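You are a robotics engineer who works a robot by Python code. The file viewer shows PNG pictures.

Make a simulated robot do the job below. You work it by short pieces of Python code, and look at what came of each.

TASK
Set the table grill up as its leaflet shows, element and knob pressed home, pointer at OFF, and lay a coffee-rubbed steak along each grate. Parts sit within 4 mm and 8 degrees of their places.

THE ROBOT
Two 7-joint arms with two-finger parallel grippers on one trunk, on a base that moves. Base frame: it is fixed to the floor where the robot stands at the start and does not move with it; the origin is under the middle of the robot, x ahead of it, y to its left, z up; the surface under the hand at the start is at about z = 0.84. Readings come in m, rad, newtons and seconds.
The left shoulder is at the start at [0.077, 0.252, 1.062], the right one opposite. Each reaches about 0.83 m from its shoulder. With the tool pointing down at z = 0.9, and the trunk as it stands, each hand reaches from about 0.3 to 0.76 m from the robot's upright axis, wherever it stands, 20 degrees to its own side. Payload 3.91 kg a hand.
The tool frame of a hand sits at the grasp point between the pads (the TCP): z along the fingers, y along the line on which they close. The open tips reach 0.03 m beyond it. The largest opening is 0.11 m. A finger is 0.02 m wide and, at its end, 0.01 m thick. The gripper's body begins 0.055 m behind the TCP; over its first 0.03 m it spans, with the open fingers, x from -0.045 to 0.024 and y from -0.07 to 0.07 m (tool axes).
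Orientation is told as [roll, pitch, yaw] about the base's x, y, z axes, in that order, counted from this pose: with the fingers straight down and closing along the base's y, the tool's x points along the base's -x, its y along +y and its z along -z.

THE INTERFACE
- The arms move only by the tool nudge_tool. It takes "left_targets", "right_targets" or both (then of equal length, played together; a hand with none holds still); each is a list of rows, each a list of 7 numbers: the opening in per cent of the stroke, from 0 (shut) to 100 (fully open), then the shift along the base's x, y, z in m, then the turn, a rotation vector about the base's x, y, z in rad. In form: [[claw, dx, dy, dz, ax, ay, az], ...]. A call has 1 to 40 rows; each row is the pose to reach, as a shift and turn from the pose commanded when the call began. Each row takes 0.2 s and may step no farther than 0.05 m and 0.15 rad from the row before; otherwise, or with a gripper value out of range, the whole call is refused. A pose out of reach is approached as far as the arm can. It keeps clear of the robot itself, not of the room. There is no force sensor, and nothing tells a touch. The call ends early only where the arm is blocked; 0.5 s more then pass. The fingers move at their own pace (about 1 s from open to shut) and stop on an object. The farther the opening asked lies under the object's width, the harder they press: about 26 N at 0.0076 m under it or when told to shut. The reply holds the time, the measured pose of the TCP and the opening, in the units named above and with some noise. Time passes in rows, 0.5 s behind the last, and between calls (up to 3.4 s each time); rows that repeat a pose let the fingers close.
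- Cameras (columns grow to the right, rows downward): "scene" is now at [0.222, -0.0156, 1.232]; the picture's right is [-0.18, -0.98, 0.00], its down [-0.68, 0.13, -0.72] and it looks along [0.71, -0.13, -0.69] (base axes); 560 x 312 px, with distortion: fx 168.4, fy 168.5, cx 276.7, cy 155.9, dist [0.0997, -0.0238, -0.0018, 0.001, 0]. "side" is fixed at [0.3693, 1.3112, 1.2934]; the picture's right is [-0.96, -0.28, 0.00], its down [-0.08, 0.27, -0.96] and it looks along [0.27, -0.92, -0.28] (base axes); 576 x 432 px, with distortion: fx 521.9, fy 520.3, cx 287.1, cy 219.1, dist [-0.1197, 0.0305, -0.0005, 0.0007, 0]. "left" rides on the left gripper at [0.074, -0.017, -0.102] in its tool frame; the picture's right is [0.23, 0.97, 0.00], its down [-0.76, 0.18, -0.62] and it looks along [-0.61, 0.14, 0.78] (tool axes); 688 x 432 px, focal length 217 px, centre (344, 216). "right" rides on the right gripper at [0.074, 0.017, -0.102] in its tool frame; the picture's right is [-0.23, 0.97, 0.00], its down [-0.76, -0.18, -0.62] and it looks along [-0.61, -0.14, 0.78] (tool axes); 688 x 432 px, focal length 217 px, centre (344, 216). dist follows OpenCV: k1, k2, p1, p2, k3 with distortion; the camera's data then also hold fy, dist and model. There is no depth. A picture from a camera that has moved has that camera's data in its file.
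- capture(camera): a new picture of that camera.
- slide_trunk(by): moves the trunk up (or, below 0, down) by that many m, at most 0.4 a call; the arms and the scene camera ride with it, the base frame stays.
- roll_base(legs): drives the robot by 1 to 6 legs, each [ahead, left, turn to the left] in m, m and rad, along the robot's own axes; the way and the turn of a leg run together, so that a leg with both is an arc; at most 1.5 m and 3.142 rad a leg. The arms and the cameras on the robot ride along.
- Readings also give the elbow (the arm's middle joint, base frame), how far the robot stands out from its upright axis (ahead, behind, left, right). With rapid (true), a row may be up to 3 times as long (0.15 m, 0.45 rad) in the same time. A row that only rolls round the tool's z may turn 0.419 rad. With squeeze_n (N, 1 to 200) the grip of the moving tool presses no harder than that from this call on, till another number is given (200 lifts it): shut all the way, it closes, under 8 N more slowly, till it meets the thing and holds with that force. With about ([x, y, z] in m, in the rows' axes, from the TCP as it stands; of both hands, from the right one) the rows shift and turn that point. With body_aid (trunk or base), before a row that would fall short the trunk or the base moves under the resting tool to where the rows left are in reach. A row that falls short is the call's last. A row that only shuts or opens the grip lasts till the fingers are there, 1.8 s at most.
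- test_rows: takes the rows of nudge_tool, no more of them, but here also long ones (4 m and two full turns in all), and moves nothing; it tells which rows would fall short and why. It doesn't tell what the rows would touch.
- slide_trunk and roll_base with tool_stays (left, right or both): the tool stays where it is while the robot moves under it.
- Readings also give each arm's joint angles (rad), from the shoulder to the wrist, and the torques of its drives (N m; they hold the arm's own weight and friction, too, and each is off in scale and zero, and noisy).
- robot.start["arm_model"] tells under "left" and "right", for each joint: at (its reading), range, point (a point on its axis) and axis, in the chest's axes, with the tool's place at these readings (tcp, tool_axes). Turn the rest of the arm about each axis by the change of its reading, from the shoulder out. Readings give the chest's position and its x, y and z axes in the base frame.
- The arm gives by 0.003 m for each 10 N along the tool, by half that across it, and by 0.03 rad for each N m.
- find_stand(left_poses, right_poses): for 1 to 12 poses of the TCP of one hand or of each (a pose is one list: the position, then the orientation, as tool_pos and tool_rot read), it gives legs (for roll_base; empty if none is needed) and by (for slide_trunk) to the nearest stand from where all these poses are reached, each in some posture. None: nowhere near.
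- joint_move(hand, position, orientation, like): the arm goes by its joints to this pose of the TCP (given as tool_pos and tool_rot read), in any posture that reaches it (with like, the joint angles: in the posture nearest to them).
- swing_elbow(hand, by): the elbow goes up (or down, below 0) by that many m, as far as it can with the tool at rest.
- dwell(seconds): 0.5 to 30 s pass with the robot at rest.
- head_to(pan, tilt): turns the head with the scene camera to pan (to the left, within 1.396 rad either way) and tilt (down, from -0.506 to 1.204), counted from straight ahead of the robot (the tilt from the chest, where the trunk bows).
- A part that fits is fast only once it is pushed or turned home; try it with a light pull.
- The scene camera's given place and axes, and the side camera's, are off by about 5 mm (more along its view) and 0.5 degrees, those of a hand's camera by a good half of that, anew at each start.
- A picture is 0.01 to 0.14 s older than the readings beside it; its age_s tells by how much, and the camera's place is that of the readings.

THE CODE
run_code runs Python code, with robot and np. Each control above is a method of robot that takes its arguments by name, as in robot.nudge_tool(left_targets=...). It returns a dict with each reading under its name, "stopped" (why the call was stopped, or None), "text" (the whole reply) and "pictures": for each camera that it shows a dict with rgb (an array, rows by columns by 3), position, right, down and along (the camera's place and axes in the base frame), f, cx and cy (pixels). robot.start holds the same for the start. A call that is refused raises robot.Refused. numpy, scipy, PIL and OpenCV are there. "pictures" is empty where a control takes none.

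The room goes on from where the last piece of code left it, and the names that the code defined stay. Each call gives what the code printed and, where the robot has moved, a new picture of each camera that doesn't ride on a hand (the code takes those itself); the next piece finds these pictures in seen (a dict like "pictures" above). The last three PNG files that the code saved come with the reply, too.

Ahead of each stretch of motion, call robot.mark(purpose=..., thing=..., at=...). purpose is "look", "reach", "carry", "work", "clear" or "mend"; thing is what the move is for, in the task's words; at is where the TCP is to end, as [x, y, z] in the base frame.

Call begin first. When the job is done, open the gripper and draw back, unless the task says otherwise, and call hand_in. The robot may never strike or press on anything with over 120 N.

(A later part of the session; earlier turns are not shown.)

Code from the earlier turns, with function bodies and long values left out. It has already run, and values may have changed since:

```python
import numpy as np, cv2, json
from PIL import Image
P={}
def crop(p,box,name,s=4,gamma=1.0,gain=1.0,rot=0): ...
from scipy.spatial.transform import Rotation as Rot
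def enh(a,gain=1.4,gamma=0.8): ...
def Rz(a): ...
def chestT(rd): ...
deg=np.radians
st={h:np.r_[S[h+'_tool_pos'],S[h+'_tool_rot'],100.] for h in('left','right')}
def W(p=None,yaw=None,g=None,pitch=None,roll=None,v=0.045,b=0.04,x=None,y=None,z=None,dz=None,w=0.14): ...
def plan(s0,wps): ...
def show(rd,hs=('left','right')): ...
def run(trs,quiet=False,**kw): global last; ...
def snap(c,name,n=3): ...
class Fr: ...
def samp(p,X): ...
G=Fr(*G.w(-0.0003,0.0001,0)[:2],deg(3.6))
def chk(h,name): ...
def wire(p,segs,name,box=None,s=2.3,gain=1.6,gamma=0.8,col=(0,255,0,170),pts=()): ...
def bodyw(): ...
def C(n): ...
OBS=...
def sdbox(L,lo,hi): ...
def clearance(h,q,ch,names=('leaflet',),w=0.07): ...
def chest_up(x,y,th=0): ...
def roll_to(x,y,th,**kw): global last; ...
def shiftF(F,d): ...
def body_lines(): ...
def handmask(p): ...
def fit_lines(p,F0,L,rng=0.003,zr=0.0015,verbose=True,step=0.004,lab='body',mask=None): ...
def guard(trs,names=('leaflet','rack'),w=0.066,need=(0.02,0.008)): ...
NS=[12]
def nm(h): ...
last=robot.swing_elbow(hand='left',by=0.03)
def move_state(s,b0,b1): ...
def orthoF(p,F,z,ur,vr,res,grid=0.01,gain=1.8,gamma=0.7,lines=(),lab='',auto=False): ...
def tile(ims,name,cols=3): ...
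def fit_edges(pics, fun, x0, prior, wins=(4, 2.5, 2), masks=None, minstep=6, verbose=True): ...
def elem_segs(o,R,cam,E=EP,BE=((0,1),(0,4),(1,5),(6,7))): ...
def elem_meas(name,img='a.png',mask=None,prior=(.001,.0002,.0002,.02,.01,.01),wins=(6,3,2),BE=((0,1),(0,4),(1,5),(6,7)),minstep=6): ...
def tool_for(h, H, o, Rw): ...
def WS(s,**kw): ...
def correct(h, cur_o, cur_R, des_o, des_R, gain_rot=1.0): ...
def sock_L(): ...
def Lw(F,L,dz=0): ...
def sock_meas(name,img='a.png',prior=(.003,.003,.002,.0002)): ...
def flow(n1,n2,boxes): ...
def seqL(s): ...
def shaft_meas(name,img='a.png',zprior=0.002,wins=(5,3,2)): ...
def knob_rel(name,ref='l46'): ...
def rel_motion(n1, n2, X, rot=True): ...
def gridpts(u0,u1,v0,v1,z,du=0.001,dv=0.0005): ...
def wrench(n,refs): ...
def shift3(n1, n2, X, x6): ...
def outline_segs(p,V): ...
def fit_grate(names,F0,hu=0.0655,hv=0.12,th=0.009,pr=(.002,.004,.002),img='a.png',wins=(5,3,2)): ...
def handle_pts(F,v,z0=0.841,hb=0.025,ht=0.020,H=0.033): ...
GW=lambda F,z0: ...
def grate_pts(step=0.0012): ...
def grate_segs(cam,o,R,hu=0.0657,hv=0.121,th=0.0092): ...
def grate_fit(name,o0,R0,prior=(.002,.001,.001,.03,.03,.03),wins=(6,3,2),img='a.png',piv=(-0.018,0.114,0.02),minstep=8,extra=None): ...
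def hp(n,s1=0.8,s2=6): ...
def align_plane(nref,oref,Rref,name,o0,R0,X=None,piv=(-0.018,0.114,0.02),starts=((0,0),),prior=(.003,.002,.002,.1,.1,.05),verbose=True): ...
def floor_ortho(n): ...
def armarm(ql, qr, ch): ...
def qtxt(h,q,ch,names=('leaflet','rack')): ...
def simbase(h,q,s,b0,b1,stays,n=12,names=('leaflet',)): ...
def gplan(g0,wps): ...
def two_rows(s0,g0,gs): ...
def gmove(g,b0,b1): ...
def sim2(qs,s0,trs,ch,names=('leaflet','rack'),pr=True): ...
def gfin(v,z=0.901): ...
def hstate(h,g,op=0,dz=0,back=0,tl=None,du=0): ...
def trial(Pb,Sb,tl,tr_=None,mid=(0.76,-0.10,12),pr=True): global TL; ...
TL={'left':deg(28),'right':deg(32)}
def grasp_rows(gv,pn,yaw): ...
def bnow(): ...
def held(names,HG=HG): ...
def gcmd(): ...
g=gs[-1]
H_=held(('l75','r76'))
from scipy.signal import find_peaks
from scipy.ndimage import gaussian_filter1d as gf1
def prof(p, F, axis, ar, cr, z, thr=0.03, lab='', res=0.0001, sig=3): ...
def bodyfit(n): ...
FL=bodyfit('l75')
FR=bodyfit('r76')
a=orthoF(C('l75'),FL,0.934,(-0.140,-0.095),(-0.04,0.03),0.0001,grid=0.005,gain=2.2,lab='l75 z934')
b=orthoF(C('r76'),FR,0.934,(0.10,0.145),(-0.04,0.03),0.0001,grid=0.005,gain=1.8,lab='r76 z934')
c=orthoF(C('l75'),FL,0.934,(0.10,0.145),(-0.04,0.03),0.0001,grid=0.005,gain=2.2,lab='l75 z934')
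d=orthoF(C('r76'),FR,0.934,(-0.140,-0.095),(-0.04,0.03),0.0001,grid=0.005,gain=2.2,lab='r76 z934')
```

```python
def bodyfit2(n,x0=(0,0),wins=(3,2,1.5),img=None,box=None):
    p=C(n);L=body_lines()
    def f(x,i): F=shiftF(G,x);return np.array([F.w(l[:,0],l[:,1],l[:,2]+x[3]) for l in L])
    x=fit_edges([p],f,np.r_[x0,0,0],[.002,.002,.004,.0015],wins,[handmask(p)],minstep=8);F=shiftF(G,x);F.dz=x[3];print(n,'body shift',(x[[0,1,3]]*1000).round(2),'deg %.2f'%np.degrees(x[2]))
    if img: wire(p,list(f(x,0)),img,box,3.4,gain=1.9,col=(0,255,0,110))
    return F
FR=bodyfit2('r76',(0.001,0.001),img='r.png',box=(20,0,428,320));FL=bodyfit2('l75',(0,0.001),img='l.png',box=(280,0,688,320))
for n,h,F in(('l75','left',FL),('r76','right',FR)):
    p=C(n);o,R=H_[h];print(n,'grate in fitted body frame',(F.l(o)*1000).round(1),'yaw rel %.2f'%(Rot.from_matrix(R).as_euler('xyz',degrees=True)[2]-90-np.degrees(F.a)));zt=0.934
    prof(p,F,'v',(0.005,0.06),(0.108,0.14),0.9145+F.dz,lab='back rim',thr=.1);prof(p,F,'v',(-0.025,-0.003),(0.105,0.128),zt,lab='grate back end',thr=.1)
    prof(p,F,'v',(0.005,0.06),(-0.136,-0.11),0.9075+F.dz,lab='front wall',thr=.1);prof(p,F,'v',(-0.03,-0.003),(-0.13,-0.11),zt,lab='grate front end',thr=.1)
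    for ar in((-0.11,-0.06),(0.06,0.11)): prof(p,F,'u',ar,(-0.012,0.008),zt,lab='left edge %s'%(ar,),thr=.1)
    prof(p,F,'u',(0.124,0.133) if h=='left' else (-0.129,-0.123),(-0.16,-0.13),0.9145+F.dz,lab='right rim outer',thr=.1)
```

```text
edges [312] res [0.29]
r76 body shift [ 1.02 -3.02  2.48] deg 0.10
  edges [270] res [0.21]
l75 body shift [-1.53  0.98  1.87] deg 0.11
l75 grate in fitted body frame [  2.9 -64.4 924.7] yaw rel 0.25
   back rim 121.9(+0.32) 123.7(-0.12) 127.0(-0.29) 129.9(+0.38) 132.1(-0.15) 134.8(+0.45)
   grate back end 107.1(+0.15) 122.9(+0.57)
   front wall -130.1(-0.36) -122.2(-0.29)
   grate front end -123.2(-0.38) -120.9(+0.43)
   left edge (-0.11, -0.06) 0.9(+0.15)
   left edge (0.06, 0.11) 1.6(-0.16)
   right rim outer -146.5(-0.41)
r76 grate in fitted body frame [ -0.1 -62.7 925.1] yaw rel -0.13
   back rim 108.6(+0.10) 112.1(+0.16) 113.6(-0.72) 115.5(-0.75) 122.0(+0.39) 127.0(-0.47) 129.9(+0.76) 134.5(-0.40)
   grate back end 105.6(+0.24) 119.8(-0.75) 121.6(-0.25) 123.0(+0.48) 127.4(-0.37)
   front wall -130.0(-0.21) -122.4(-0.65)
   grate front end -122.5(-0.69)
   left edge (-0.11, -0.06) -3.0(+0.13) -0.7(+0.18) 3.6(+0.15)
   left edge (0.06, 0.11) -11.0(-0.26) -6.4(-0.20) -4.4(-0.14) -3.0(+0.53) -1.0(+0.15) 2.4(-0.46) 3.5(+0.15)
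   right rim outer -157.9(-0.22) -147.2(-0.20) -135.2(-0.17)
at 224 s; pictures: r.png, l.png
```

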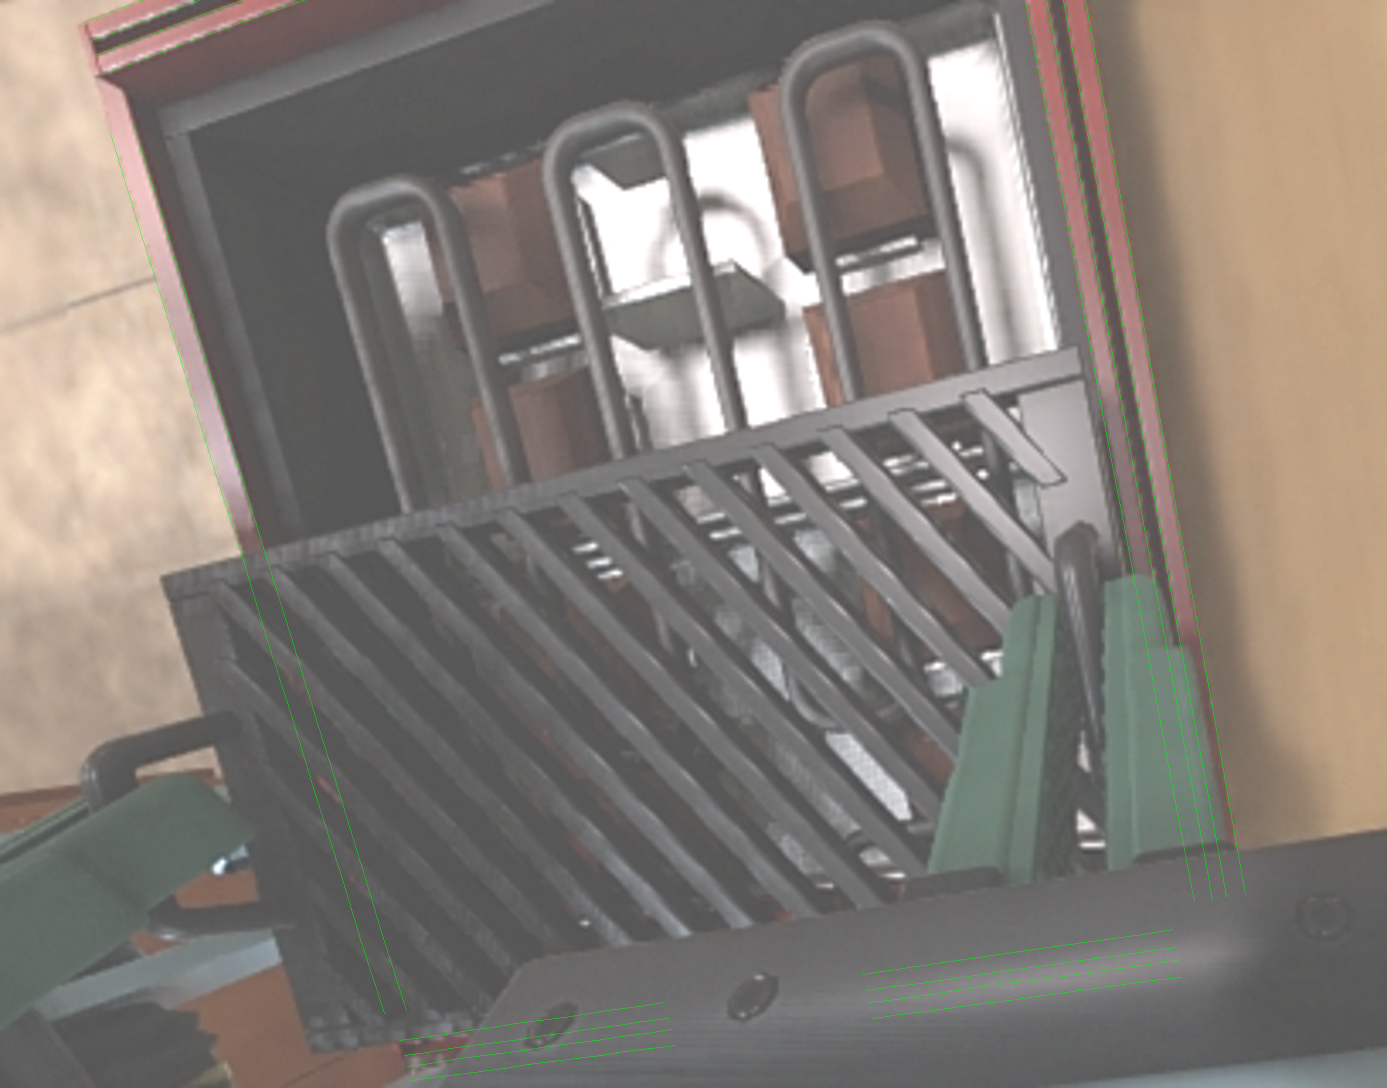

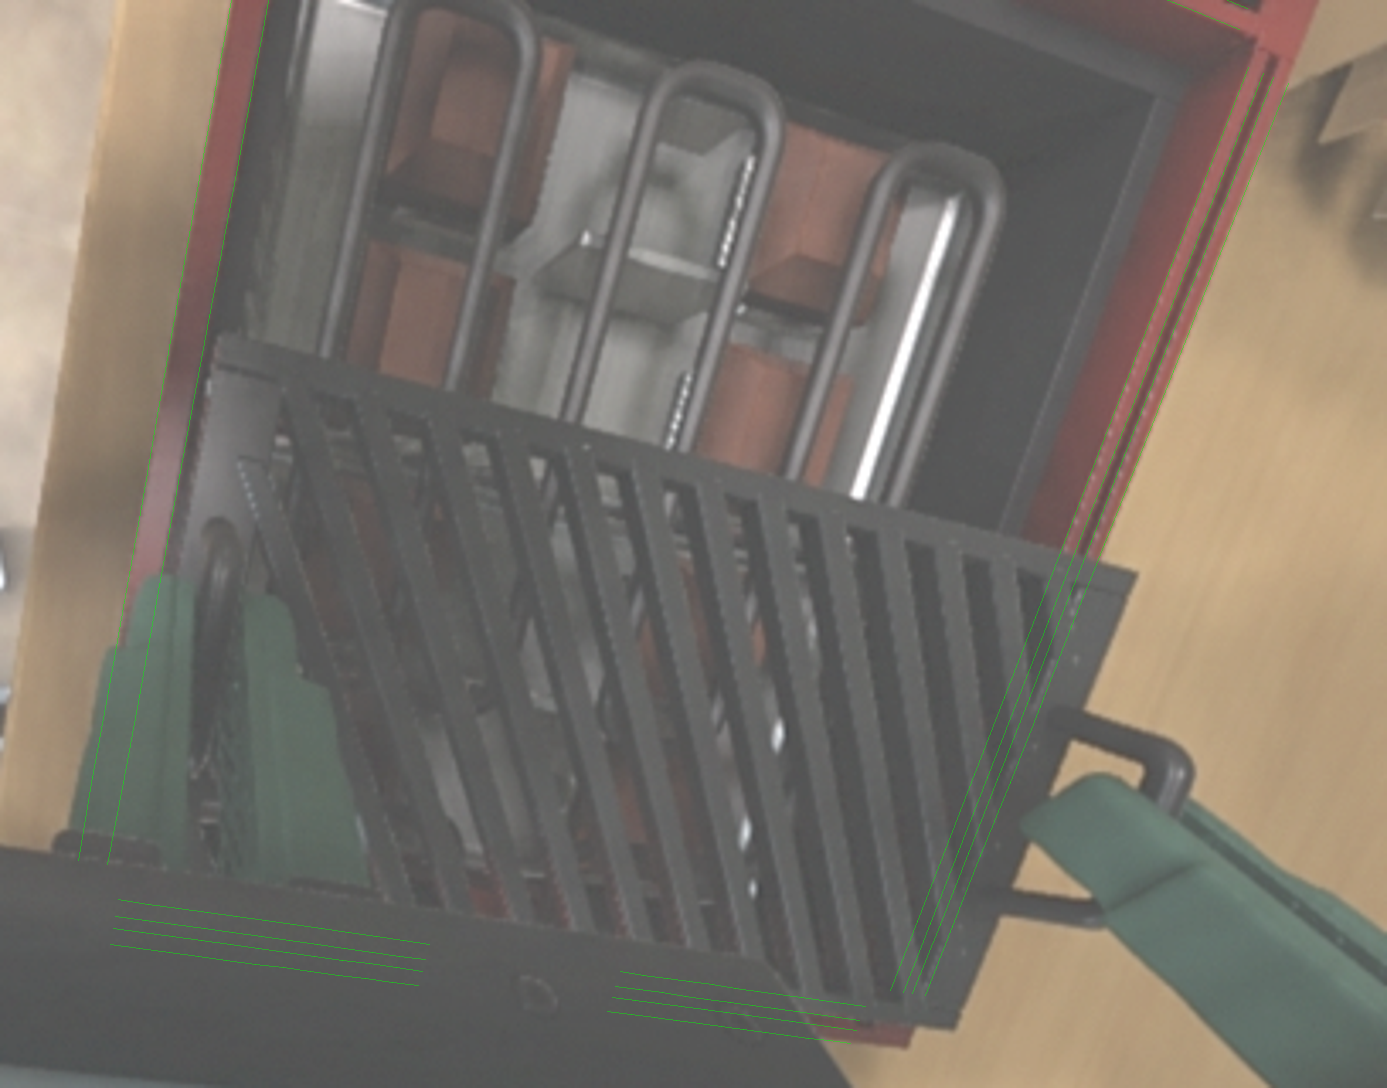

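```python
dv=Rz(G.a)@np.array([0.0001,-0.0023,0]);gs=gplan(g,[W(g[:3]+dv+[0,0,-0.006],v=0.006,b=0.002),W(g[:3]+dv+[0,0,-0.024],v=0.007)]);print((gs[:,:3]-g[:3])*1000)
trs=two_rows(st,g,gs);robot.mark(purpose='carry',thing='grate',at=[float(v) for v in trs['right'][-1][:3]]);run(trs);g=gs[-1]
pl=chk('left',nm('left'));pr=chk('right',nm('right'));print(NS)
FR=bodyfit2('r78',(0.001,-0.001));FL=bodyfit2('l77',(-0.0015,0.001))
a=orthoF(C('l77'),FL,0.911+FL.dz,(-0.140,-0.095),(-0.04,0.03),0.0001,grid=0.005,gain=2.2,lab='l77')
b=orthoF(C('r78'),FR,0.911+FR.dz,(0.10,0.145),(-0.04,0.03),0.0001,grid=0.005,gain=1.8,lab='r78')
c=orthoF(C('l77'),FL,0.911+FL.dz,(0.10,0.145),(-0.04,0.03),0.0001,grid=0.005,gain=2.2,lab='l77')
d=orthoF(C('r78'),FR,0.911+FR.dz,(-0.140,-0.095),(-0.04,0.03),0.0001,grid=0.005,gain=2.2,lab='r78')
tile([b,c,a,d],'a.png',2)
tile([Image.fromarray(enh(pl['rgb'],1.9,0.8)).crop((280,0,688,330)).resize((816,660),Image.BICUBIC),Image.fromarray(enh(pr['rgb'],1.7,0.8)).crop((0,0,408,330)).resize((816,660),Image.BICUBIC)],'b.png',2)
```

```text
[[  0.114  -1.067  -2.797]
 [  0.244  -2.289  -8.433]
 [  0.244  -2.289 -14.787]
 [  0.244  -2.289 -21.141]
 [  0.244  -2.289 -24.   ]]
left pos [0.296, -0.1757, 0.9514] rot [  0.2  27.9 -86.1] w 0.0077 err mm [-1.1  0.4  2.2] 
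   q [ 1.716 -0.03  -2.002  1.899  1.475 -1.648  0.101] elbow [0.2832, 0.0165, 1.2463] sw 16 tq [12.91, 0.25, 6.67, 3.07, 0.31, -0.05, 0.01]
right pos [0.5258, -0.1615, 0.9502] rot [  0.2  32.  -86.2] w 0.0076 err mm [0.6 1.3 2.2] 
   q [ 1.363  0.48  -1.497  1.515 -1.712  0.93  -0.316] elbow [0.4465, -0.5565, 1.1564] sw -8 tq [18.63, -0.29, 5.67, 3.74, 0.34, -0.19, 0.16]
t 224.9 stopped None base [0.0401, -0.3013, 0.342] chest [0.0261, -0.3034, 1.2587] [0.9324, 0.3333, -0.1398]
{"left joints allow a turn about the tool's z of": [2.967, -2.967], "right joints allow a turn about the tool's z of": [3.316, -2.618]}
l77 tcp by camera [0.2972, -0.1775, 0.9523] [  0.38  27.91 -86.18] minus cmd mm [ 0.1 -1.4  3. ]
r78 tcp by camera [0.5265, -0.1618, 0.9514] [  0.3   31.87 -86.1 ] minus cmd mm [1.2 1.  3.4]
[78]
  edges [293] res [0.35]
r78 body shift [2.   0.95 1.56] deg -0.00
  edges [282] res [0.32]
l77 body shift [-1.3   0.89 -0.52] deg 0.25
at 225 s; pictures: scene, side, a.png, b.png
```

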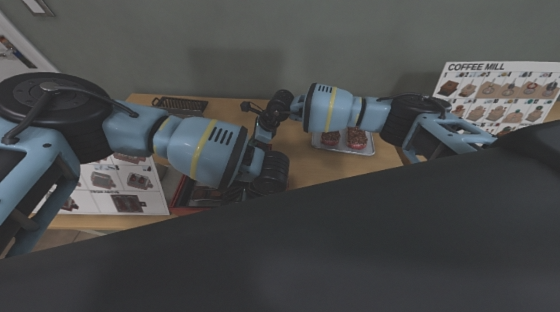

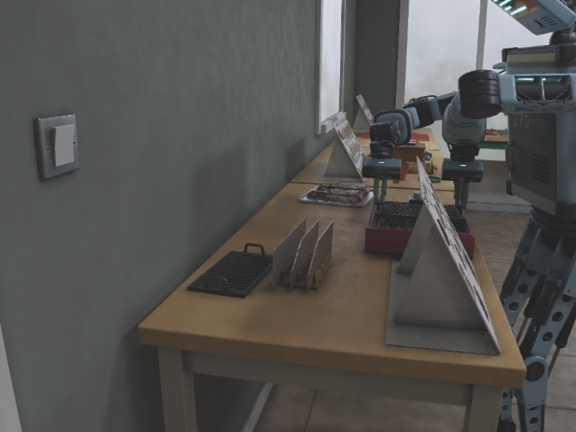

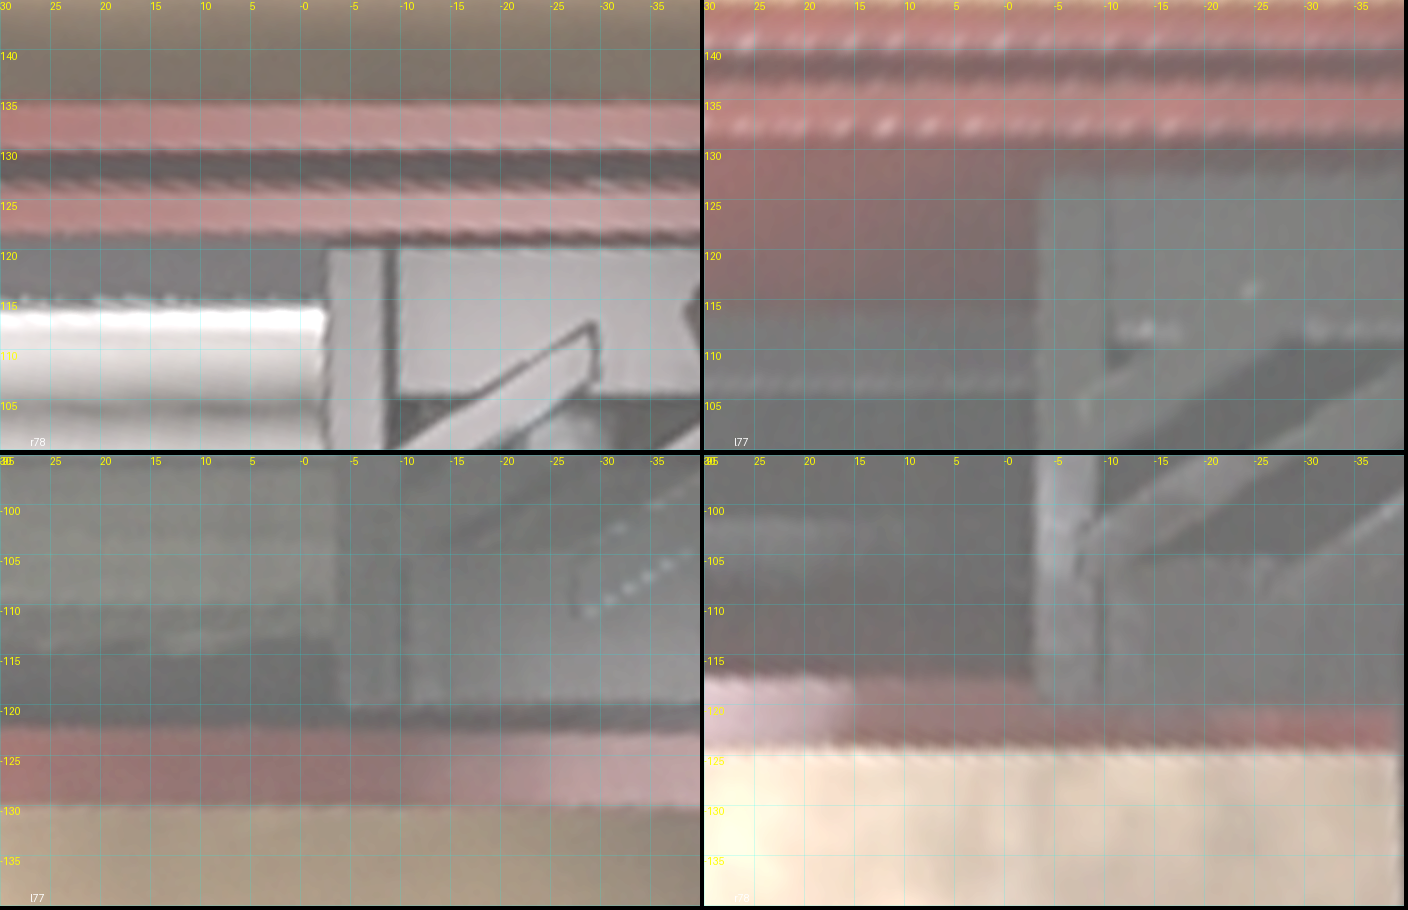

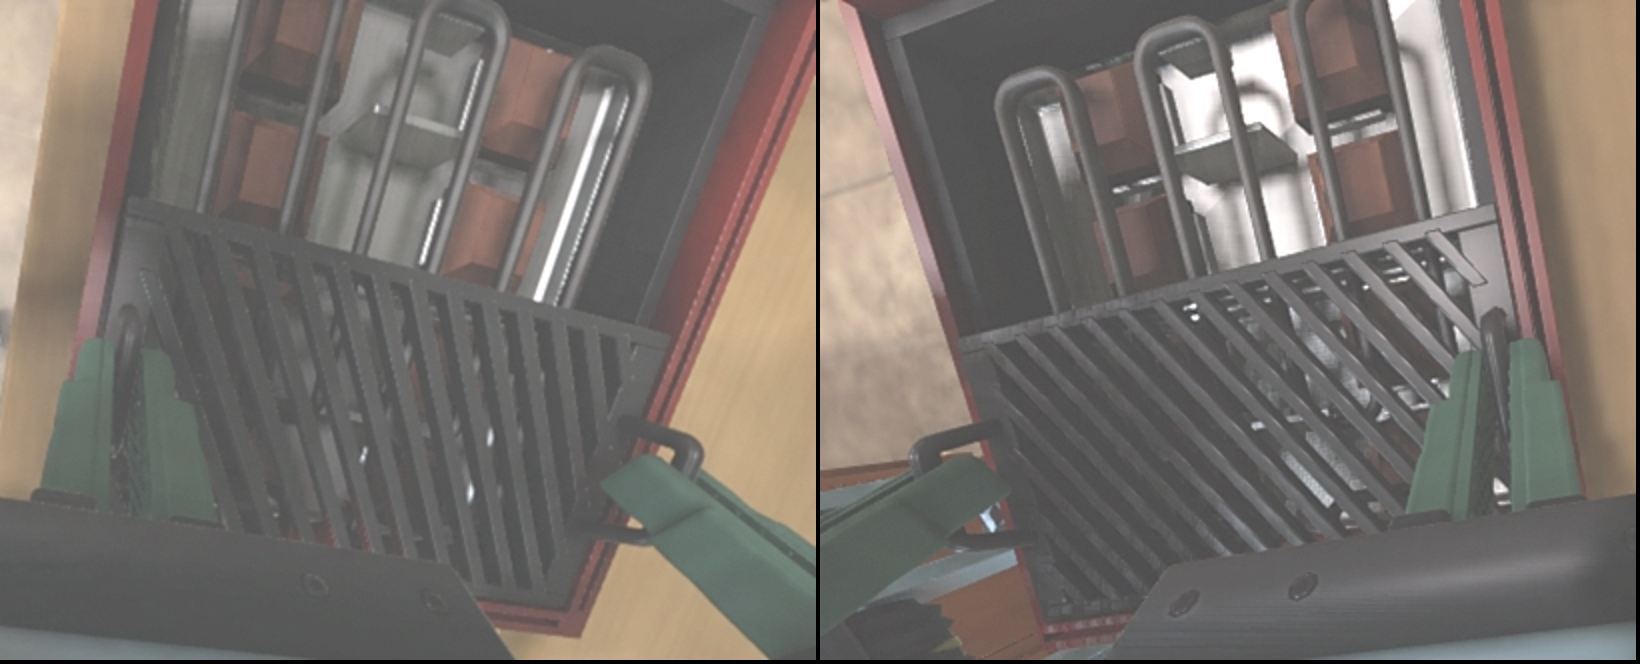

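```python
def arc(bA,bB,t):
    bA=np.array(bA,float);bB=np.array(bB,float);d=deg(bB[2]-bA[2]);h0=deg(bA[2]);a=Rz(-(h0+d/2))[:2,:2]@(bB[:2]-bA[:2])/np.sinc(d/2/np.pi)
    return np.r_[bA[:2]+Rz(h0+d*t/2)[:2,:2]@a*t*np.sinc(d*t/2/np.pi),bA[2]+(bB[2]-bA[2])*t]
def gclear(g,names=('leaflet','rack')):
    o=[]
    for nme in names:
        L=(OBS[nme]-g[:3])@Rz(g[3]);o.append(sdbox(L,(-.066,-.121,0),(.066,.121,0.037)).min())
    return np.array(o)
def ride(q,s,bA,bB,g=None,n=14,names=('leaflet','rack')):
    o='    ride:'
    for h in q:
        c=[clearance(h,q[h],chest_up(*arc(bA,bB,t)),names,0.035)+(t,) for t in np.linspace(0,1,n+1)];c=min(c,key=lambda c:c[0]);o+=' %s %.0f %s/%s at %.2f |'%(h[0],c[0]*1000,*c[1:])
    if g is not None: o+=' grate %s'%(np.min([gclear(gmove(g,bA,arc(bA,bB,t))) for t in np.linspace(0,1,n+1)],0)*1000).round(0)
    print(o);return {h:move_state(s[h],bA,bB) for h in s}
def pad(trs):
    n=max(map(len,trs.values()));return {h:np.array(list(t)+[t[-1]]*(n-len(t))) for h,t in trs.items()}
def stretch(trs,s0):
    n=max(map(len,trs.values()));return {h:np.array([[np.interp(u,np.linspace(0,1,len(t)+1),np.r_[s0[h][k],t[:,k]]) for k in range(7)] for u in np.linspace(0,1,n+1)[1:]]) for h,t in trs.items()}
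gL=np.array([0.7937,0.2748,0.841,deg(-0.5)])
def trial2(Pb,Sb,tl,tr_,pre=(0.74,0.20,1.0,-0.5),mid=(0.76,0.22,0.965,3),via=(0.52,-0.06,60),part=3):
    global TL
    TL={'left':deg(tl),'right':deg(tr_)};print('stand',Pb,Sb,'tilt',tl,tr_);bA=bnow();ch0=chestT(last);ch1=chest_up(*Pb);ch2=chest_up(*Sb)
    q={h:last[h+'_joint angles'] for h in st};s={h:st[h].copy() for h in st}
    gp=gmove(np.r_[pre[:3],deg(pre[3])],Pb,bA);print('    pre',gp)
    tr=stretch({h:plan(s[h],[W(dz=0.06,g=32,b=0.025),WS(hstate(h,gp,32),w=0.12)]) for h in s},s);T0=tr;q,s=sim2(q,s,tr,ch0,pr=part&1)
    s=ride(q,s,bA,Pb)
    tr=stretch({h:plan(s[h],[WS(hstate(h,gL,32,back=0.05)),WS(hstate(h,gL,32))]) for h in s},s);q,s=sim2(q,s,tr,ch1)
    gs=gplan(gL,[W(dz=0.11,v=0.028,b=0.02),W(x=mid[0],y=mid[1],z=mid[2],yaw=deg(mid[3]),v=0.03)]);q,s=sim2(q,s,two_rows(s,gL,gs),ch1,pr=part&2);g=gs[-1]
    s=ride(q,s,Pb,Sb,g);g=gmove(g,Pb,Sb);f=gfin(0.067);print('    grate after base move',g)
    gs=gplan(g,[W(x=via[0],y=via[1],yaw=deg(via[2]),v=0.028,w=0.1,b=0.06),W(f[:3]+[0,-0.004,0.06],yaw=f[3],v=0.028,w=0.1,b=0.02),W(f[:3],v=0.02)]);q,s=sim2(q,s,two_rows(s,g,gs),ch2,('leaflet',),pr=part&2)
    print('    grate clear',(np.min([gclear(x) for x in gs],0)*1000).round(0));return T0
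_=trial2([0.15,0.10,5],[0.04,-0.20,18],22,28)
_=trial2([0.15,0.16,3],[0.04,-0.20,18],22,26)
_=trial2([0.15,0.05,8],[0.04,-0.22,20],22,28)
```

```text
stand [0.15, 0.1, 5] [0.04, -0.2, 18] tilt 22 28
    pre [ 0.586 -0.056  1.     0.246]
    l min j6 0.30 clear 30 leaflet/hand @11 err 0.0 || end l q [ 1.87  0.46 -1.93  1.38  1.47 -1.06 -2.26] sw 18 j3 0.64 clear 63 leaflet/hand
    r min j6 0.57 clear 228 leaflet/hand @13 err 0.0 || end r q [ 1.56  0.31 -1.47  1.44 -2.18  1.44  1.25] sw -7 j6 0.57 clear 228 leaflet/hand
    arms 35 hand/hand @6/14
    ride: l 65 leaflet/hand at 0.00 | r 85 rack/finger at 0.79 |
    l min j7 0.32 clear 27 leaflet/elbow @5 err 0.0 || end l q [ 1.52  0.34 -1.91  0.79  1.55 -0.8  -2.69] sw 18 j7 0.32 clear 27 leaflet/elbow
    r min j2 0.20 clear 24 rack/hand @4 err 0.1 || end r q [ 1.35 -0.2  -1.54  0.48 -2.24  1.    0.98] sw -10 j2 0.20 clear 24 rack/hand
    arms 88 hand/hand @0/6
    l min j7 0.34 clear 36 leaflet/elbow @0 err 0.0 || end l q [ 1.81  0.46 -1.96  1.3   1.45 -1.01 -2.25] sw 19 j3 0.61 clear 81 rack/finger
    r min j2 0.24 clear 31 rack/hand @0 err 0.0 || end r q [ 1.52  0.21 -1.49  1.24 -2.2   1.31  1.12] sw -8 j2 0.61 clear 91 rack/finger
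    arms 88 hand/hand @6/7
    ride: l 44 leaflet/fore at 1.00 | r 50 rack/finger at 0.43 | grate [105.  28.]
    grate after base move [0.607 0.054 0.965 0.279]
    l min j6 0.39 clear -17 leaflet/hand @4 err 0.0 || end l q [ 1.73  0.17 -2.01  2.06  1.41 -1.56  0.1 ] sw 16 j6 0.45 clear 84 leaflet/fore
    r min j2 0.64 clear 123 leaflet/cam @16 err 0.0 || end r q [ 1.39  0.31 -1.51  1.39 -1.74  1.01 -0.28] sw -9 j2 0.71 clear 124 leaflet/cam
    arms 88 hand/hand @13/18
    grate clear [34. 28.]
stand [0.15, 0.16, 3] [0.04, -0.2, 18] tilt 22 26
    pre [ 0.594 -0.094  1.     0.281]
    l min j6 0.30 clear 61 leaflet/hand @11 err 0.0 || end l q [ 1.87  0.38 -1.91  1.38  1.44 -1.1  -2.13] sw 18 j3 0.65 clear 68 leaflet/hand
    r min j6 0.59 clear 242 rack/finger @0 err 0.0 || end r q [ 1.57  0.41 -1.47  1.49 -2.12  1.41  1.16] sw -7 j6 0.59 clear 270 leaflet/hand
    arms 39 hand/hand @6/14
    ride: l 71 leaflet/hand at 0.00 | r 86 rack/finger at 0.86 |
    l min j7 0.51 clear 37 leaflet/upper @5 err 0.0 || end l q [ 1.54  0.31 -1.94  0.88  1.46 -0.82 -2.49] sw 18 j7 0.51 clear 37 leaflet/upper
    r min j2 0.37 clear 28 rack/hand @4 err 0.0 || end r q [ 1.36 -0.03 -1.55  0.71 -2.21  1.04  0.98] sw -8 j2 0.37 clear 28 rack/hand
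    arms 88 hand/hand @5/6
    l min j7 0.53 clear 45 leaflet/upper @0 err 0.0 || end l q [ 1.81  0.39 -1.94  1.31  1.41 -1.05 -2.12] sw 19 j3 0.62 clear 81 rack/finger
    r min j2 0.40 clear 34 rack/hand @0 err 0.0 || end r q [ 1.53  0.31 -1.49  1.3  -2.14  1.3   1.04] sw -7 j6 0.71 clear 91 rack/finger
    arms 88 hand/hand @6/7
    ride: l 45 leaflet/fore at 1.00 | r 55 rack/finger at 0.36 | grate [121.  28.]
    grate after base move [0.614 0.016 0.965 0.314]
    l min j6 0.38 clear -8 leaflet/hand @3 err 0.0 || end l q [ 1.72  0.17 -2.01  2.06  1.4  -1.57  0.1 ] sw 15 j6 0.44 clear 83 leaflet/fore
    r min j2 0.69 clear 120 leaflet/cam @15 err 0.0 || end r q [ 1.4   0.29 -1.51  1.37 -1.74  1.04 -0.27] sw -9 j2 0.69 clear 120 leaflet/cam
    arms 88 hand/hand @12/17
    grate clear [35. 28.]
stand [0.15, 0.05, 8] [0.04, -0.22, 20] tilt 22 28
    pre [ 0.588 -0.036  1.     0.194]
    l min j6 0.30 clear 22 leaflet/hand @11 err 0.0 || end l q [ 1.86  0.48 -1.92  1.31  1.51 -1.04 -2.4 ] sw 18 j7 0.60 clear 64 leaflet/hand
    r min j6 0.54 clear 206 leaflet/hand @14 err 0.0 || end r q [ 1.57  0.24 -1.47  1.37 -2.19  1.46  1.3 ] sw -8 j6 0.54 clear 206 leaflet/hand
    arms 31 hand/hand @7/15
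    ride: l 65 leaflet/hand at 0.00 | r 85 rack/finger at 0.79 |
    l min j7 0.05 clear 7 leaflet/elbow @5 err 0.1 || end l q [ 1.48  0.27 -1.84  0.56  1.66 -0.82 -2.96] sw 15 j7 0.05 clear 7 leaflet/elbow
    r min j2 0.05 clear 19 rack/hand @5 err 8.1 || end r q [ 1.34 -0.35 -1.37  0.24 -2.37  0.97  0.92] sw -21 j2 0.05 clear 19 rack/hand
    arms 88 hand/hand @0/6
    l min j7 0.09 clear 17 leaflet/elbow @0 err 0.0 || end l q [ 1.8   0.46 -1.95  1.22  1.5  -0.98 -2.4 ] sw 19 j7 0.60 clear 81 rack/finger
    r min j2 0.05 clear 29 rack/hand @0 err 3.5 || end r q [ 1.43  0.12 -1.32  1.16 -2.35  1.41  1.1 ] sw -19 j5 0.51 clear 91 rack/finger
    arms 88 hand/hand @1/7
    ride: l 41 leaflet/fore at 1.00 | r 48 rack/finger at 0.43 | grate [99. 28.]
    grate after base move [0.601 0.073 0.965 0.262]
    l min j4 0.40 clear -17 leaflet/hand @4 err 0.0 || end l q [ 1.75  0.19 -2.03  2.06  1.39 -1.54  0.04] sw 17 j4 0.45 clear 94 leaflet/fore
    r min j5 0.53 clear 123 leaflet/cam @16 err 0.0 || end r q [ 1.3   0.28 -1.36  1.36 -1.85  1.1  -0.28] sw -18 j2 0.68 clear 124 leaflet/cam
    arms 88 hand/hand @13/18
    grate clear [35. 28.]
at 225 s; pictures: none, as the robot has not moved
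```

```python
p=C('l75');b=bnow();Fb=Fr(b[0],b[1],deg(b[2]))
a=orthoF(p,Fb,0.05,(-0.35,0.45),(-0.5,0.6),0.0012,grid=0.05,gain=1.3,lab='z 0.05')
a.save('a.png')
snap('side','side14');Image.fromarray(enh(P['side14']['rgb'],1.8,0.8)).resize((1152,864),Image.BICUBIC).save('b.png')
print(robot.start['text'][:1500])
```

```text
t: 0.0
left_tool_pos: [0.4323, 0.3172, 1.2006]
left_tool_rot: [0.001, -0.001, 0.001]
left_gripper_width: 0.11
left_joint angles: [0.223, 2.367, 0.846, 1.607, 2.353, -1.82, 0.618]
left_joint torques: [11.08, 6.81, 5.92, -4.16, -0.02, -0.23, 0.07]
left_elbow: [0.1784, 0.4708, 1.2962]
right_tool_pos: [0.4092, -0.1397, 1.1688]
right_tool_rot: [0.0, 0.0, 0.0]
right_gripper_width: 0.1102
right_joint angles: [2.635, 0.552, -1.269, 1.74, -1.002, 2.011, -1.754]
right_joint torques: [15.86, 0.16, 4.32, -1.93, 0.1, 0.42, 0.0]
right_elbow: [0.3363, -0.4006, 1.2124]
trunk travel left (down, up): [-0.325, 0.189]
robot x, y, heading: [0.0012, -0.0005, -0.002]
stands out: [0.483, 0.311, 0.55, 0.474]
chest position: [0.0604, 0.0002, 1.0728]
chest axes: [[0.8457, 0.0, -0.5337], [0.0, 1.0, 0.0], [0.5337, 0.0, 0.8457]]
head pan, tilt: [-0.185, 0.766]
at 225 s; pictures: a.png, b.png
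```

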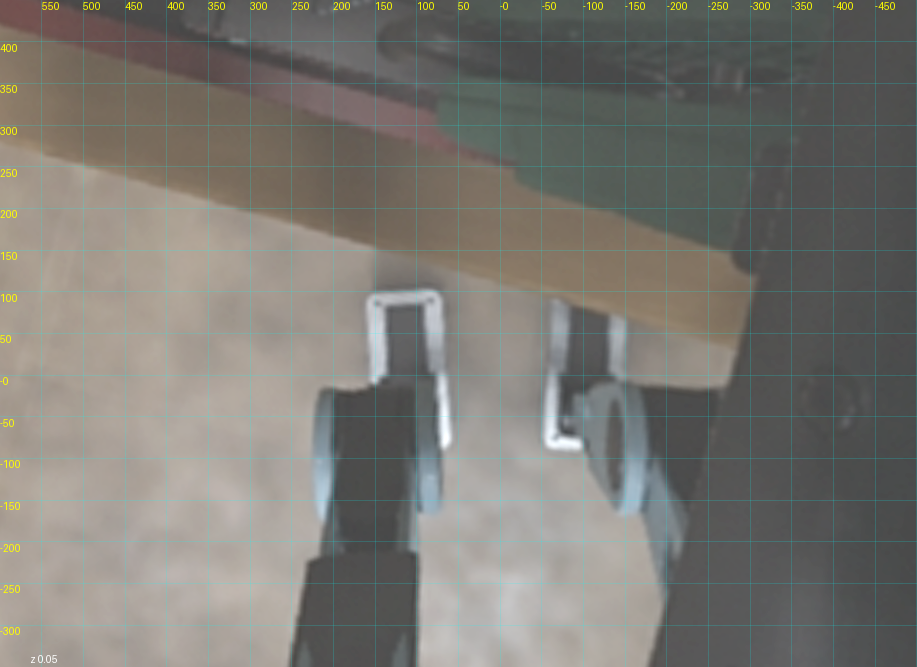

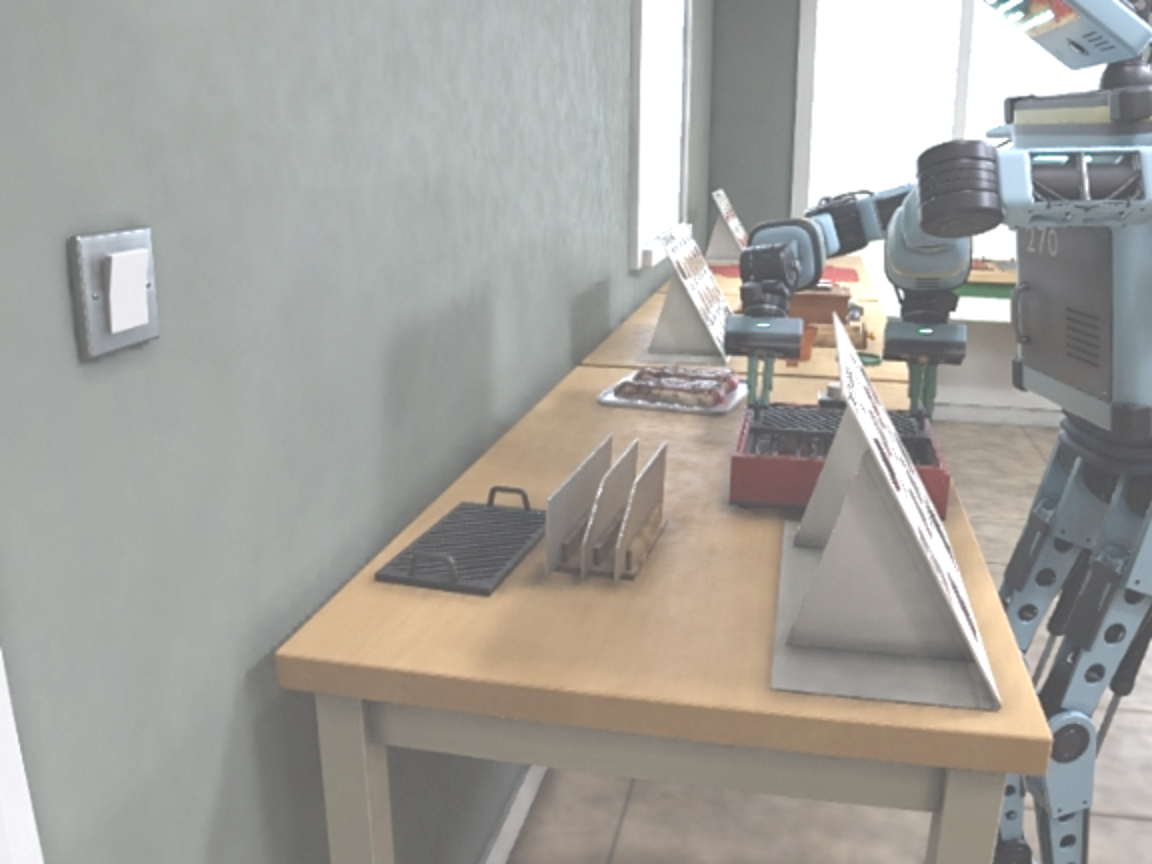

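```python
for a in [dict(Pb=[0.135,0.22,3],Sb=[0.04,-0.20,18],tl=25,tr_=26,pre=(0.73,0.24,1.0,3),mid=(0.755,0.22,0.968,8),via=(0.53,-0.09,58)),
          dict(Pb=[0.135,0.22,3],Sb=[0.03,-0.22,17],tl=25,tr_=26,pre=(0.73,0.24,1.0,3),mid=(0.755,0.24,0.968,6),via=(0.51,-0.08,60))]:
    T0=trial2(**a)
```

```text
stand [0.135, 0.22, 3] [0.04, -0.2, 18] tilt 25 26
    pre [ 0.605 -0.112  1.     0.342]
    l min j6 0.30 clear 75 leaflet/hand @11 err 0.0 || end l q [ 1.88  0.34 -1.94  1.42  1.37 -1.09 -1.97] sw 20 j3 0.63 clear 77 leaflet/hand
    r min j6 0.65 clear 242 rack/finger @0 err 0.0 || end r q [ 1.58  0.46 -1.47  1.48 -2.08  1.36  1.05] sw -6 j6 0.65 clear 287 rack/finger
    arms 43 hand/hand @6/13
    ride: l 73 leaflet/hand at 0.07 | r 82 rack/finger at 0.79 |
    l min j2 0.56 clear 29 leaflet/upper @4 err 0.0 || end l q [ 1.52  0.16 -1.94  0.77  1.42 -0.8  -2.42] sw 18 j2 0.56 clear 29 leaflet/upper
    r min j2 0.52 clear 28 rack/hand @3 err 0.0 || end r q [ 1.37  0.12 -1.55  0.81 -2.18  1.02  0.93] sw -7 j2 0.52 clear 28 rack/hand
    arms 88 hand/hand @1/5
    l min j2 0.58 clear 37 leaflet/upper @0 err 0.0 || end l q [ 1.82  0.24 -1.96  1.28  1.34 -1.08 -1.89] sw 21 j3 0.60 clear 70 rack/finger
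    r min j2 0.53 clear 33 rack/hand @0 err 0.0 || end r q [ 1.53  0.44 -1.48  1.3  -2.07  1.22  0.83] sw -6 j6 0.79 clear 95 rack/finger
    arms 88 hand/hand @7/8
    ride: l 48 rack/finger at 0.29 | r 69 rack/finger at 0.29 | grate [152.  31.]
    grate after base move [ 0.639 -0.04   0.968  0.401]
    l min j6 0.35 clear 37 leaflet/hand @3 err 0.0 || end l q [ 1.73  0.13 -2.02  2.04  1.42 -1.59  0.11] sw 16 j6 0.41 clear 83 leaflet/fore
    r min j2 0.69 clear 120 leaflet/cam @14 err 0.0 || end r q [ 1.4   0.29 -1.51  1.37 -1.74  1.04 -0.27] sw -9 j2 0.69 clear 120 leaflet/cam
    arms 88 hand/hand @11/16
    grate clear [43. 33.]
stand [0.135, 0.22, 3] [0.03, -0.22, 17] tilt 25 26
    pre [ 0.605 -0.112  1.     0.342]
    l min j6 0.30 clear 75 leaflet/hand @11 err 0.0 || end l q [ 1.88  0.34 -1.94  1.42  1.37 -1.09 -1.97] sw 20 j3 0.63 clear 77 leaflet/hand
    r min j6 0.65 clear 242 rack/finger @0 err 0.0 || end r q [ 1.58  0.46 -1.47  1.48 -2.08  1.36  1.05] sw -6 j6 0.65 clear 287 rack/finger
    arms 43 hand/hand @6/13
    ride: l 73 leaflet/hand at 0.07 | r 82 rack/finger at 0.79 |
    l min j2 0.56 clear 29 leaflet/upper @4 err 0.0 || end l q [ 1.52  0.16 -1.94  0.77  1.42 -0.8  -2.42] sw 18 j2 0.56 clear 29 leaflet/upper
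    r min j2 0.52 clear 28 rack/hand @3 err 0.0 || end r q [ 1.37  0.12 -1.55  0.81 -2.18  1.02  0.93] sw -7 j2 0.52 clear 28 rack/hand
    arms 88 hand/hand @1/5
    l min j2 0.58 clear 38 leaflet/upper @0 err 0.0 || end l q [ 1.82  0.29 -1.96  1.29  1.35 -1.05 -1.96] sw 20 j3 0.60 clear 76 rack/finger
    r min j2 0.54 clear 34 rack/hand @0 err 0.0 || end r q [ 1.53  0.39 -1.49  1.3  -2.09  1.25  0.91] sw -6 j6 0.76 clear 92 rack/finger
    arms 88 hand/hand @6/7
    ride: l 46 leaflet/fore at 1.00 | r 63 rack/finger at 0.36 | grate [148.  31.]
    grate after base move [ 0.627 -0.051  0.968  0.349]
    l min j6 0.35 clear 28 leaflet/hand @3 err 0.0 || end l q [ 1.73  0.21 -2.03  2.05  1.4  -1.6   0.07] sw 16 j6 0.41 clear 89 leaflet/fore
    r min j2 0.59 clear 120 leaflet/cam @15 err 0.0 || end r q [ 1.4   0.19 -1.5   1.23 -1.71  1.05 -0.34] sw -10 j2 0.59 clear 120 leaflet/cam
    arms 88 hand/hand @12/17
    grate clear [43. 37.]
at 225 s; pictures: none, as the robot has not moved
```

```python
TL={'left':deg(25),'right':deg(26)};Pb=[0.135,0.22,3];bA=bnow();gp=gmove(np.array([0.735,0.25,0.995,deg(1.5)]),Pb,bA)
s0={h:st[h].copy() for h in st}
for h in s0: s0[h][6]=32
gs=gplan(g,[W(dz=0.06,v=0.035,b=0.02),W(gp[:3],yaw=gp[3],v=0.035,w=0.13)]);trs=two_rows(s0,g,gs)
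for h in trs:
    d=hstate(h,gp,32)-trs[h][-1];k=np.clip((np.arange(len(gs))-1)/(len(gs)-2),0,1);trs[h]=np.vstack([s0[h],trs[h]+k[:,None]*d]);print(h,d.round(3))
guard(trs,w=0.035);q,s=sim2({h:last[h+'_joint angles'] for h in st},st,trs,chestT(last));ride(q,s,bA,Pb)
robot.mark(purpose='clear',thing='grate',at=[float(v) for v in trs['right'][-1][:3]]);run(trs)
snap('scene','s9');snap('side','side15');pl=chk('left',nm('left'));pr=chk('right',nm('right'))
crop(P['s9'],(130,100,330,240),'a.png',6,gain=1.6,gamma=0.8)
q={h:last[h+'_joint angles'] for h in st};ride(q,st,bnow(),Pb);
```

```text
left [ 0.001  0.     0.    -0.004 -0.054 -0.007  0.   ]
right [ 0.002  0.001  0.001  0.    -0.102 -0.002  0.   ]
  plan left 14 rows, end sw 20 j6 0.30 err 0  | leaflet 63 hand at [ 0.49 -0.03  1.04] | rack 107 finger at [0.56 0.01 1.04]
  plan right 14 rows, end sw -6 j6 0.65 err 0  | leaflet 242 cam at [ 0.53 -0.16  0.97] | rack 241 finger at [ 0.53 -0.16  0.95]
    l min j6 0.30 clear 63 leaflet/hand @10 err 0.0 || end l q [ 1.87  0.35 -1.95  1.39  1.38 -1.06 -2.03] sw 20 j3 0.61 clear 72 leaflet/hand
    r min j6 0.65 clear 242 rack/finger @0 err 0.0 || end r q [ 1.57  0.42 -1.48  1.44 -2.1   1.36  1.08] sw -6 j6 0.65 clear 276 rack/finger
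    arms 88 hand/hand @13/14
    ride: l 69 leaflet/fore at 0.14 | r 77 rack/finger at 0.71 |
left pos [0.5623, 0.0066, 1.0441] rot [   0.    24.9 -161.9] w 0.0358 err mm [-1.5  1.6 -0.2] 
   q [ 1.878  0.358 -1.95   1.391  1.388 -1.059 -2.037] elbow [0.2288, 0.1306, 1.2981] sw 20 tq [21.29, 0.87, 8.09, -0.25, -0.37, 0.02, 0.13]
right pos [0.6335, -0.2102, 1.0443] rot [   0.1   26.  -161.7] w 0.0355 err mm [-1.   2.   0.1] 
   q [ 1.588  0.421 -1.503  1.445 -2.086  1.353  1.091] elbow [0.463, -0.5312, 1.2192] sw -5 tq [21.1, 1.46, 6.61, 1.67, -0.47, 0.21, -0.01]
t 228.6 stopped None base [0.04, -0.3013, 0.342] chest [0.0259, -0.3031, 1.2597] [0.932, 0.3332, -0.1426]
{"left joints allow a turn about the tool's z of": [0.873, -5.934], "right joints allow a turn about the tool's z of": [2.443, -4.189]}
l79 tcp by camera [0.5619, 0.0072, 1.0458] [  -0.06   24.72 -161.87] minus cmd mm [-1.9  2.1  1.5]
r80 tcp by camera [0.6338, -0.2107, 1.0452] [   0.23   25.95 -161.74] minus cmd mm [-0.7  1.5  1. ]
    ride: l 71 leaflet/fore at 0.14 | r 79 rack/finger at 0.71 |
at 229 s; pictures: scene, side, a.png
```

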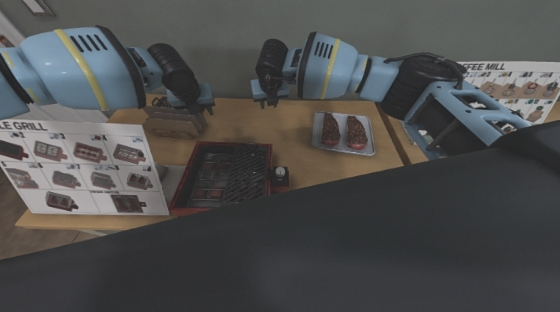

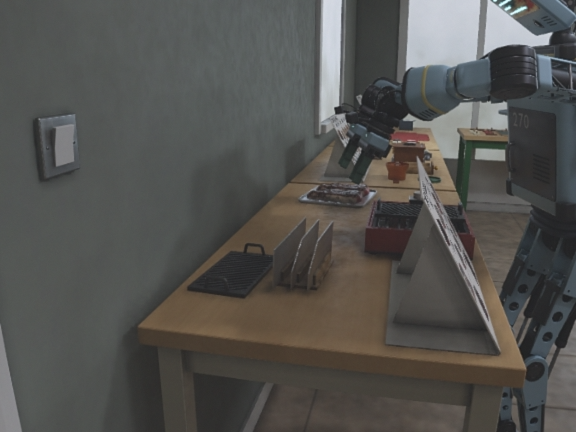

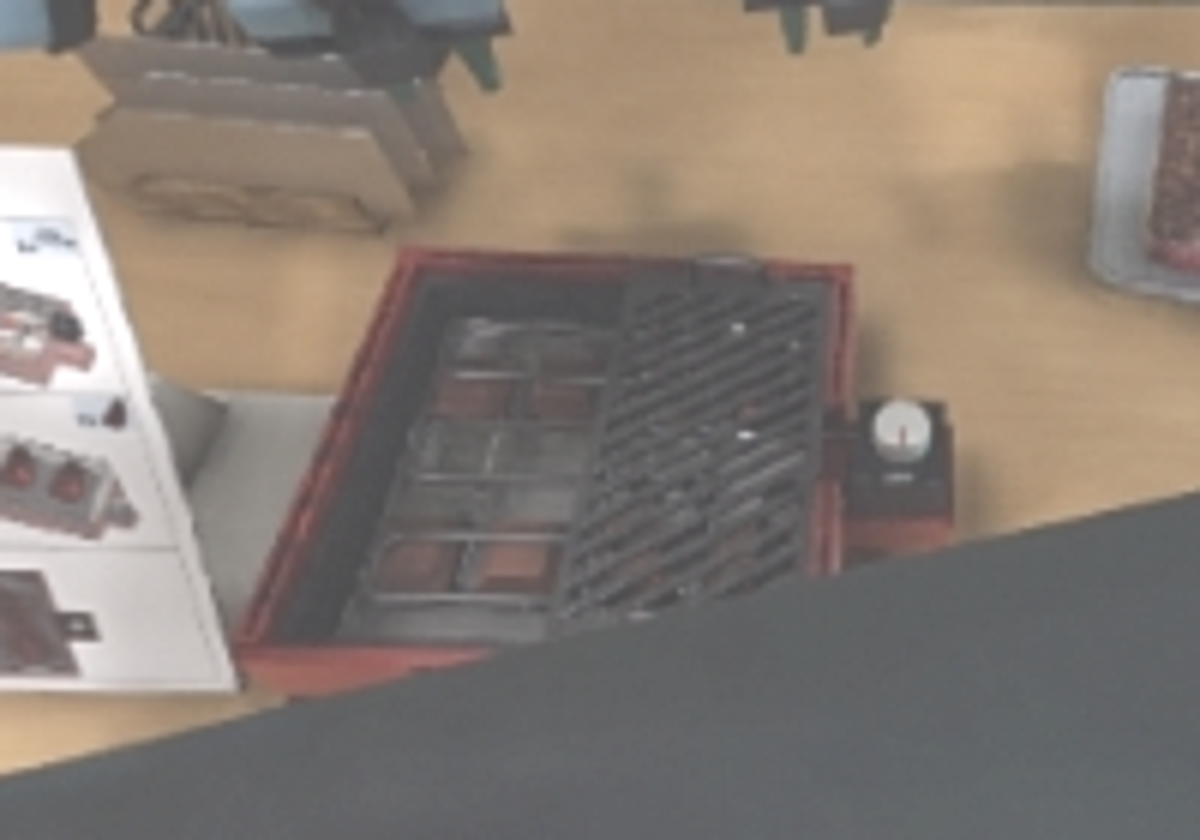

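```python
print(np.array([arc(bnow(),Pb,t) for t in np.linspace(0,1,6)]))
robot.mark(purpose='reach',thing='grate',at=[float(v) for v in hstate('right',gL)[:3]])
roll_to(*Pb);show(last)
pl=chk('left',nm('left'));pr=chk('right',nm('right'));print(NS)
tile([Image.fromarray(enh(pl['rgb'],1.6,0.8)),Image.fromarray(enh(pr['rgb'],1.6,0.8))],'a.png',2)
```

```text
[[ 0.04  -0.301 19.595]
 [ 0.047 -0.195 16.276]
 [ 0.06  -0.09  12.957]
 [ 0.079  0.015  9.638]
 [ 0.104  0.118  6.319]
 [ 0.135  0.22   3.   ]]
leg [0.196 0.494] -0.2896401224401701 -> [0.1227, 0.1852, 0.074] 4.2398876839680915 stopped stopped in leg 1: the robot was blocked (the scanner: something stands in the base's way); the commanded pose is now the measured one t 237.5 out [0.64, 0.28, 0.42, 0.43]
{'stopped in leg 1': "the robot was blocked (the scanner: something stands in the base's way); the commanded pose is now the measured one"}
left fk [0.7099, 0.3411, 1.0463] read [0.7093, 0.3415, 1.0451] [   0.      24.924 -177.273]
right fk [0.7202, 0.1123, 1.0441] read [0.7197, 0.113, 1.0443] [   0.057   26.012 -177.33 ]
left pos [0.7093, 0.3415, 1.0451] rot [   0.    24.9 -177.3] w 0.0358 err mm [-0.3  0.2 -0.6] 
   q [ 1.88   0.358 -1.951  1.395  1.384 -1.059 -2.032] elbow [0.4242, 0.5512, 1.2983] sw 20 tq [21.78, 0.69, 8.61, -0.34, -0.34, -0.06, 0.06]
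right pos [0.7197, 0.113, 1.0443] rot [   0.1   26.  -177.3] w 0.0355 err mm [-0.2  0.4  0.1] 
   q [ 1.587  0.422 -1.503  1.445 -2.087  1.353  1.093] elbow [0.4697, -0.1491, 1.2164] sw -5 tq [21.75, 0.71, 6.72, 2.07, -0.33, 0.17, -0.02]
t 237.5 stopped stopped in leg 1: the robot was blocked (the scanner: something stands in the base's way); the commanded pose is now the measured one base [0.1227, 0.1852, 0.074] chest [0.1104, 0.1854, 1.2592] [0.9871, 0.0727, -0.1428]
{'stopped in leg 1': "the robot was blocked (the scanner: something stands in the base's way); the commanded pose is now the measured one"}
l81 tcp by camera [0.7079, 0.3413, 1.046] [  -0.03   24.9  -177.36] minus cmd mm [-1.6 -0.   0.3]
r82 tcp by camera [0.7201, 0.1139, 1.0453] [   0.16   26.05 -177.37] minus cmd mm [0.2 1.3 1.1]
[82]
at 238 s; pictures: scene, side, a.png
```

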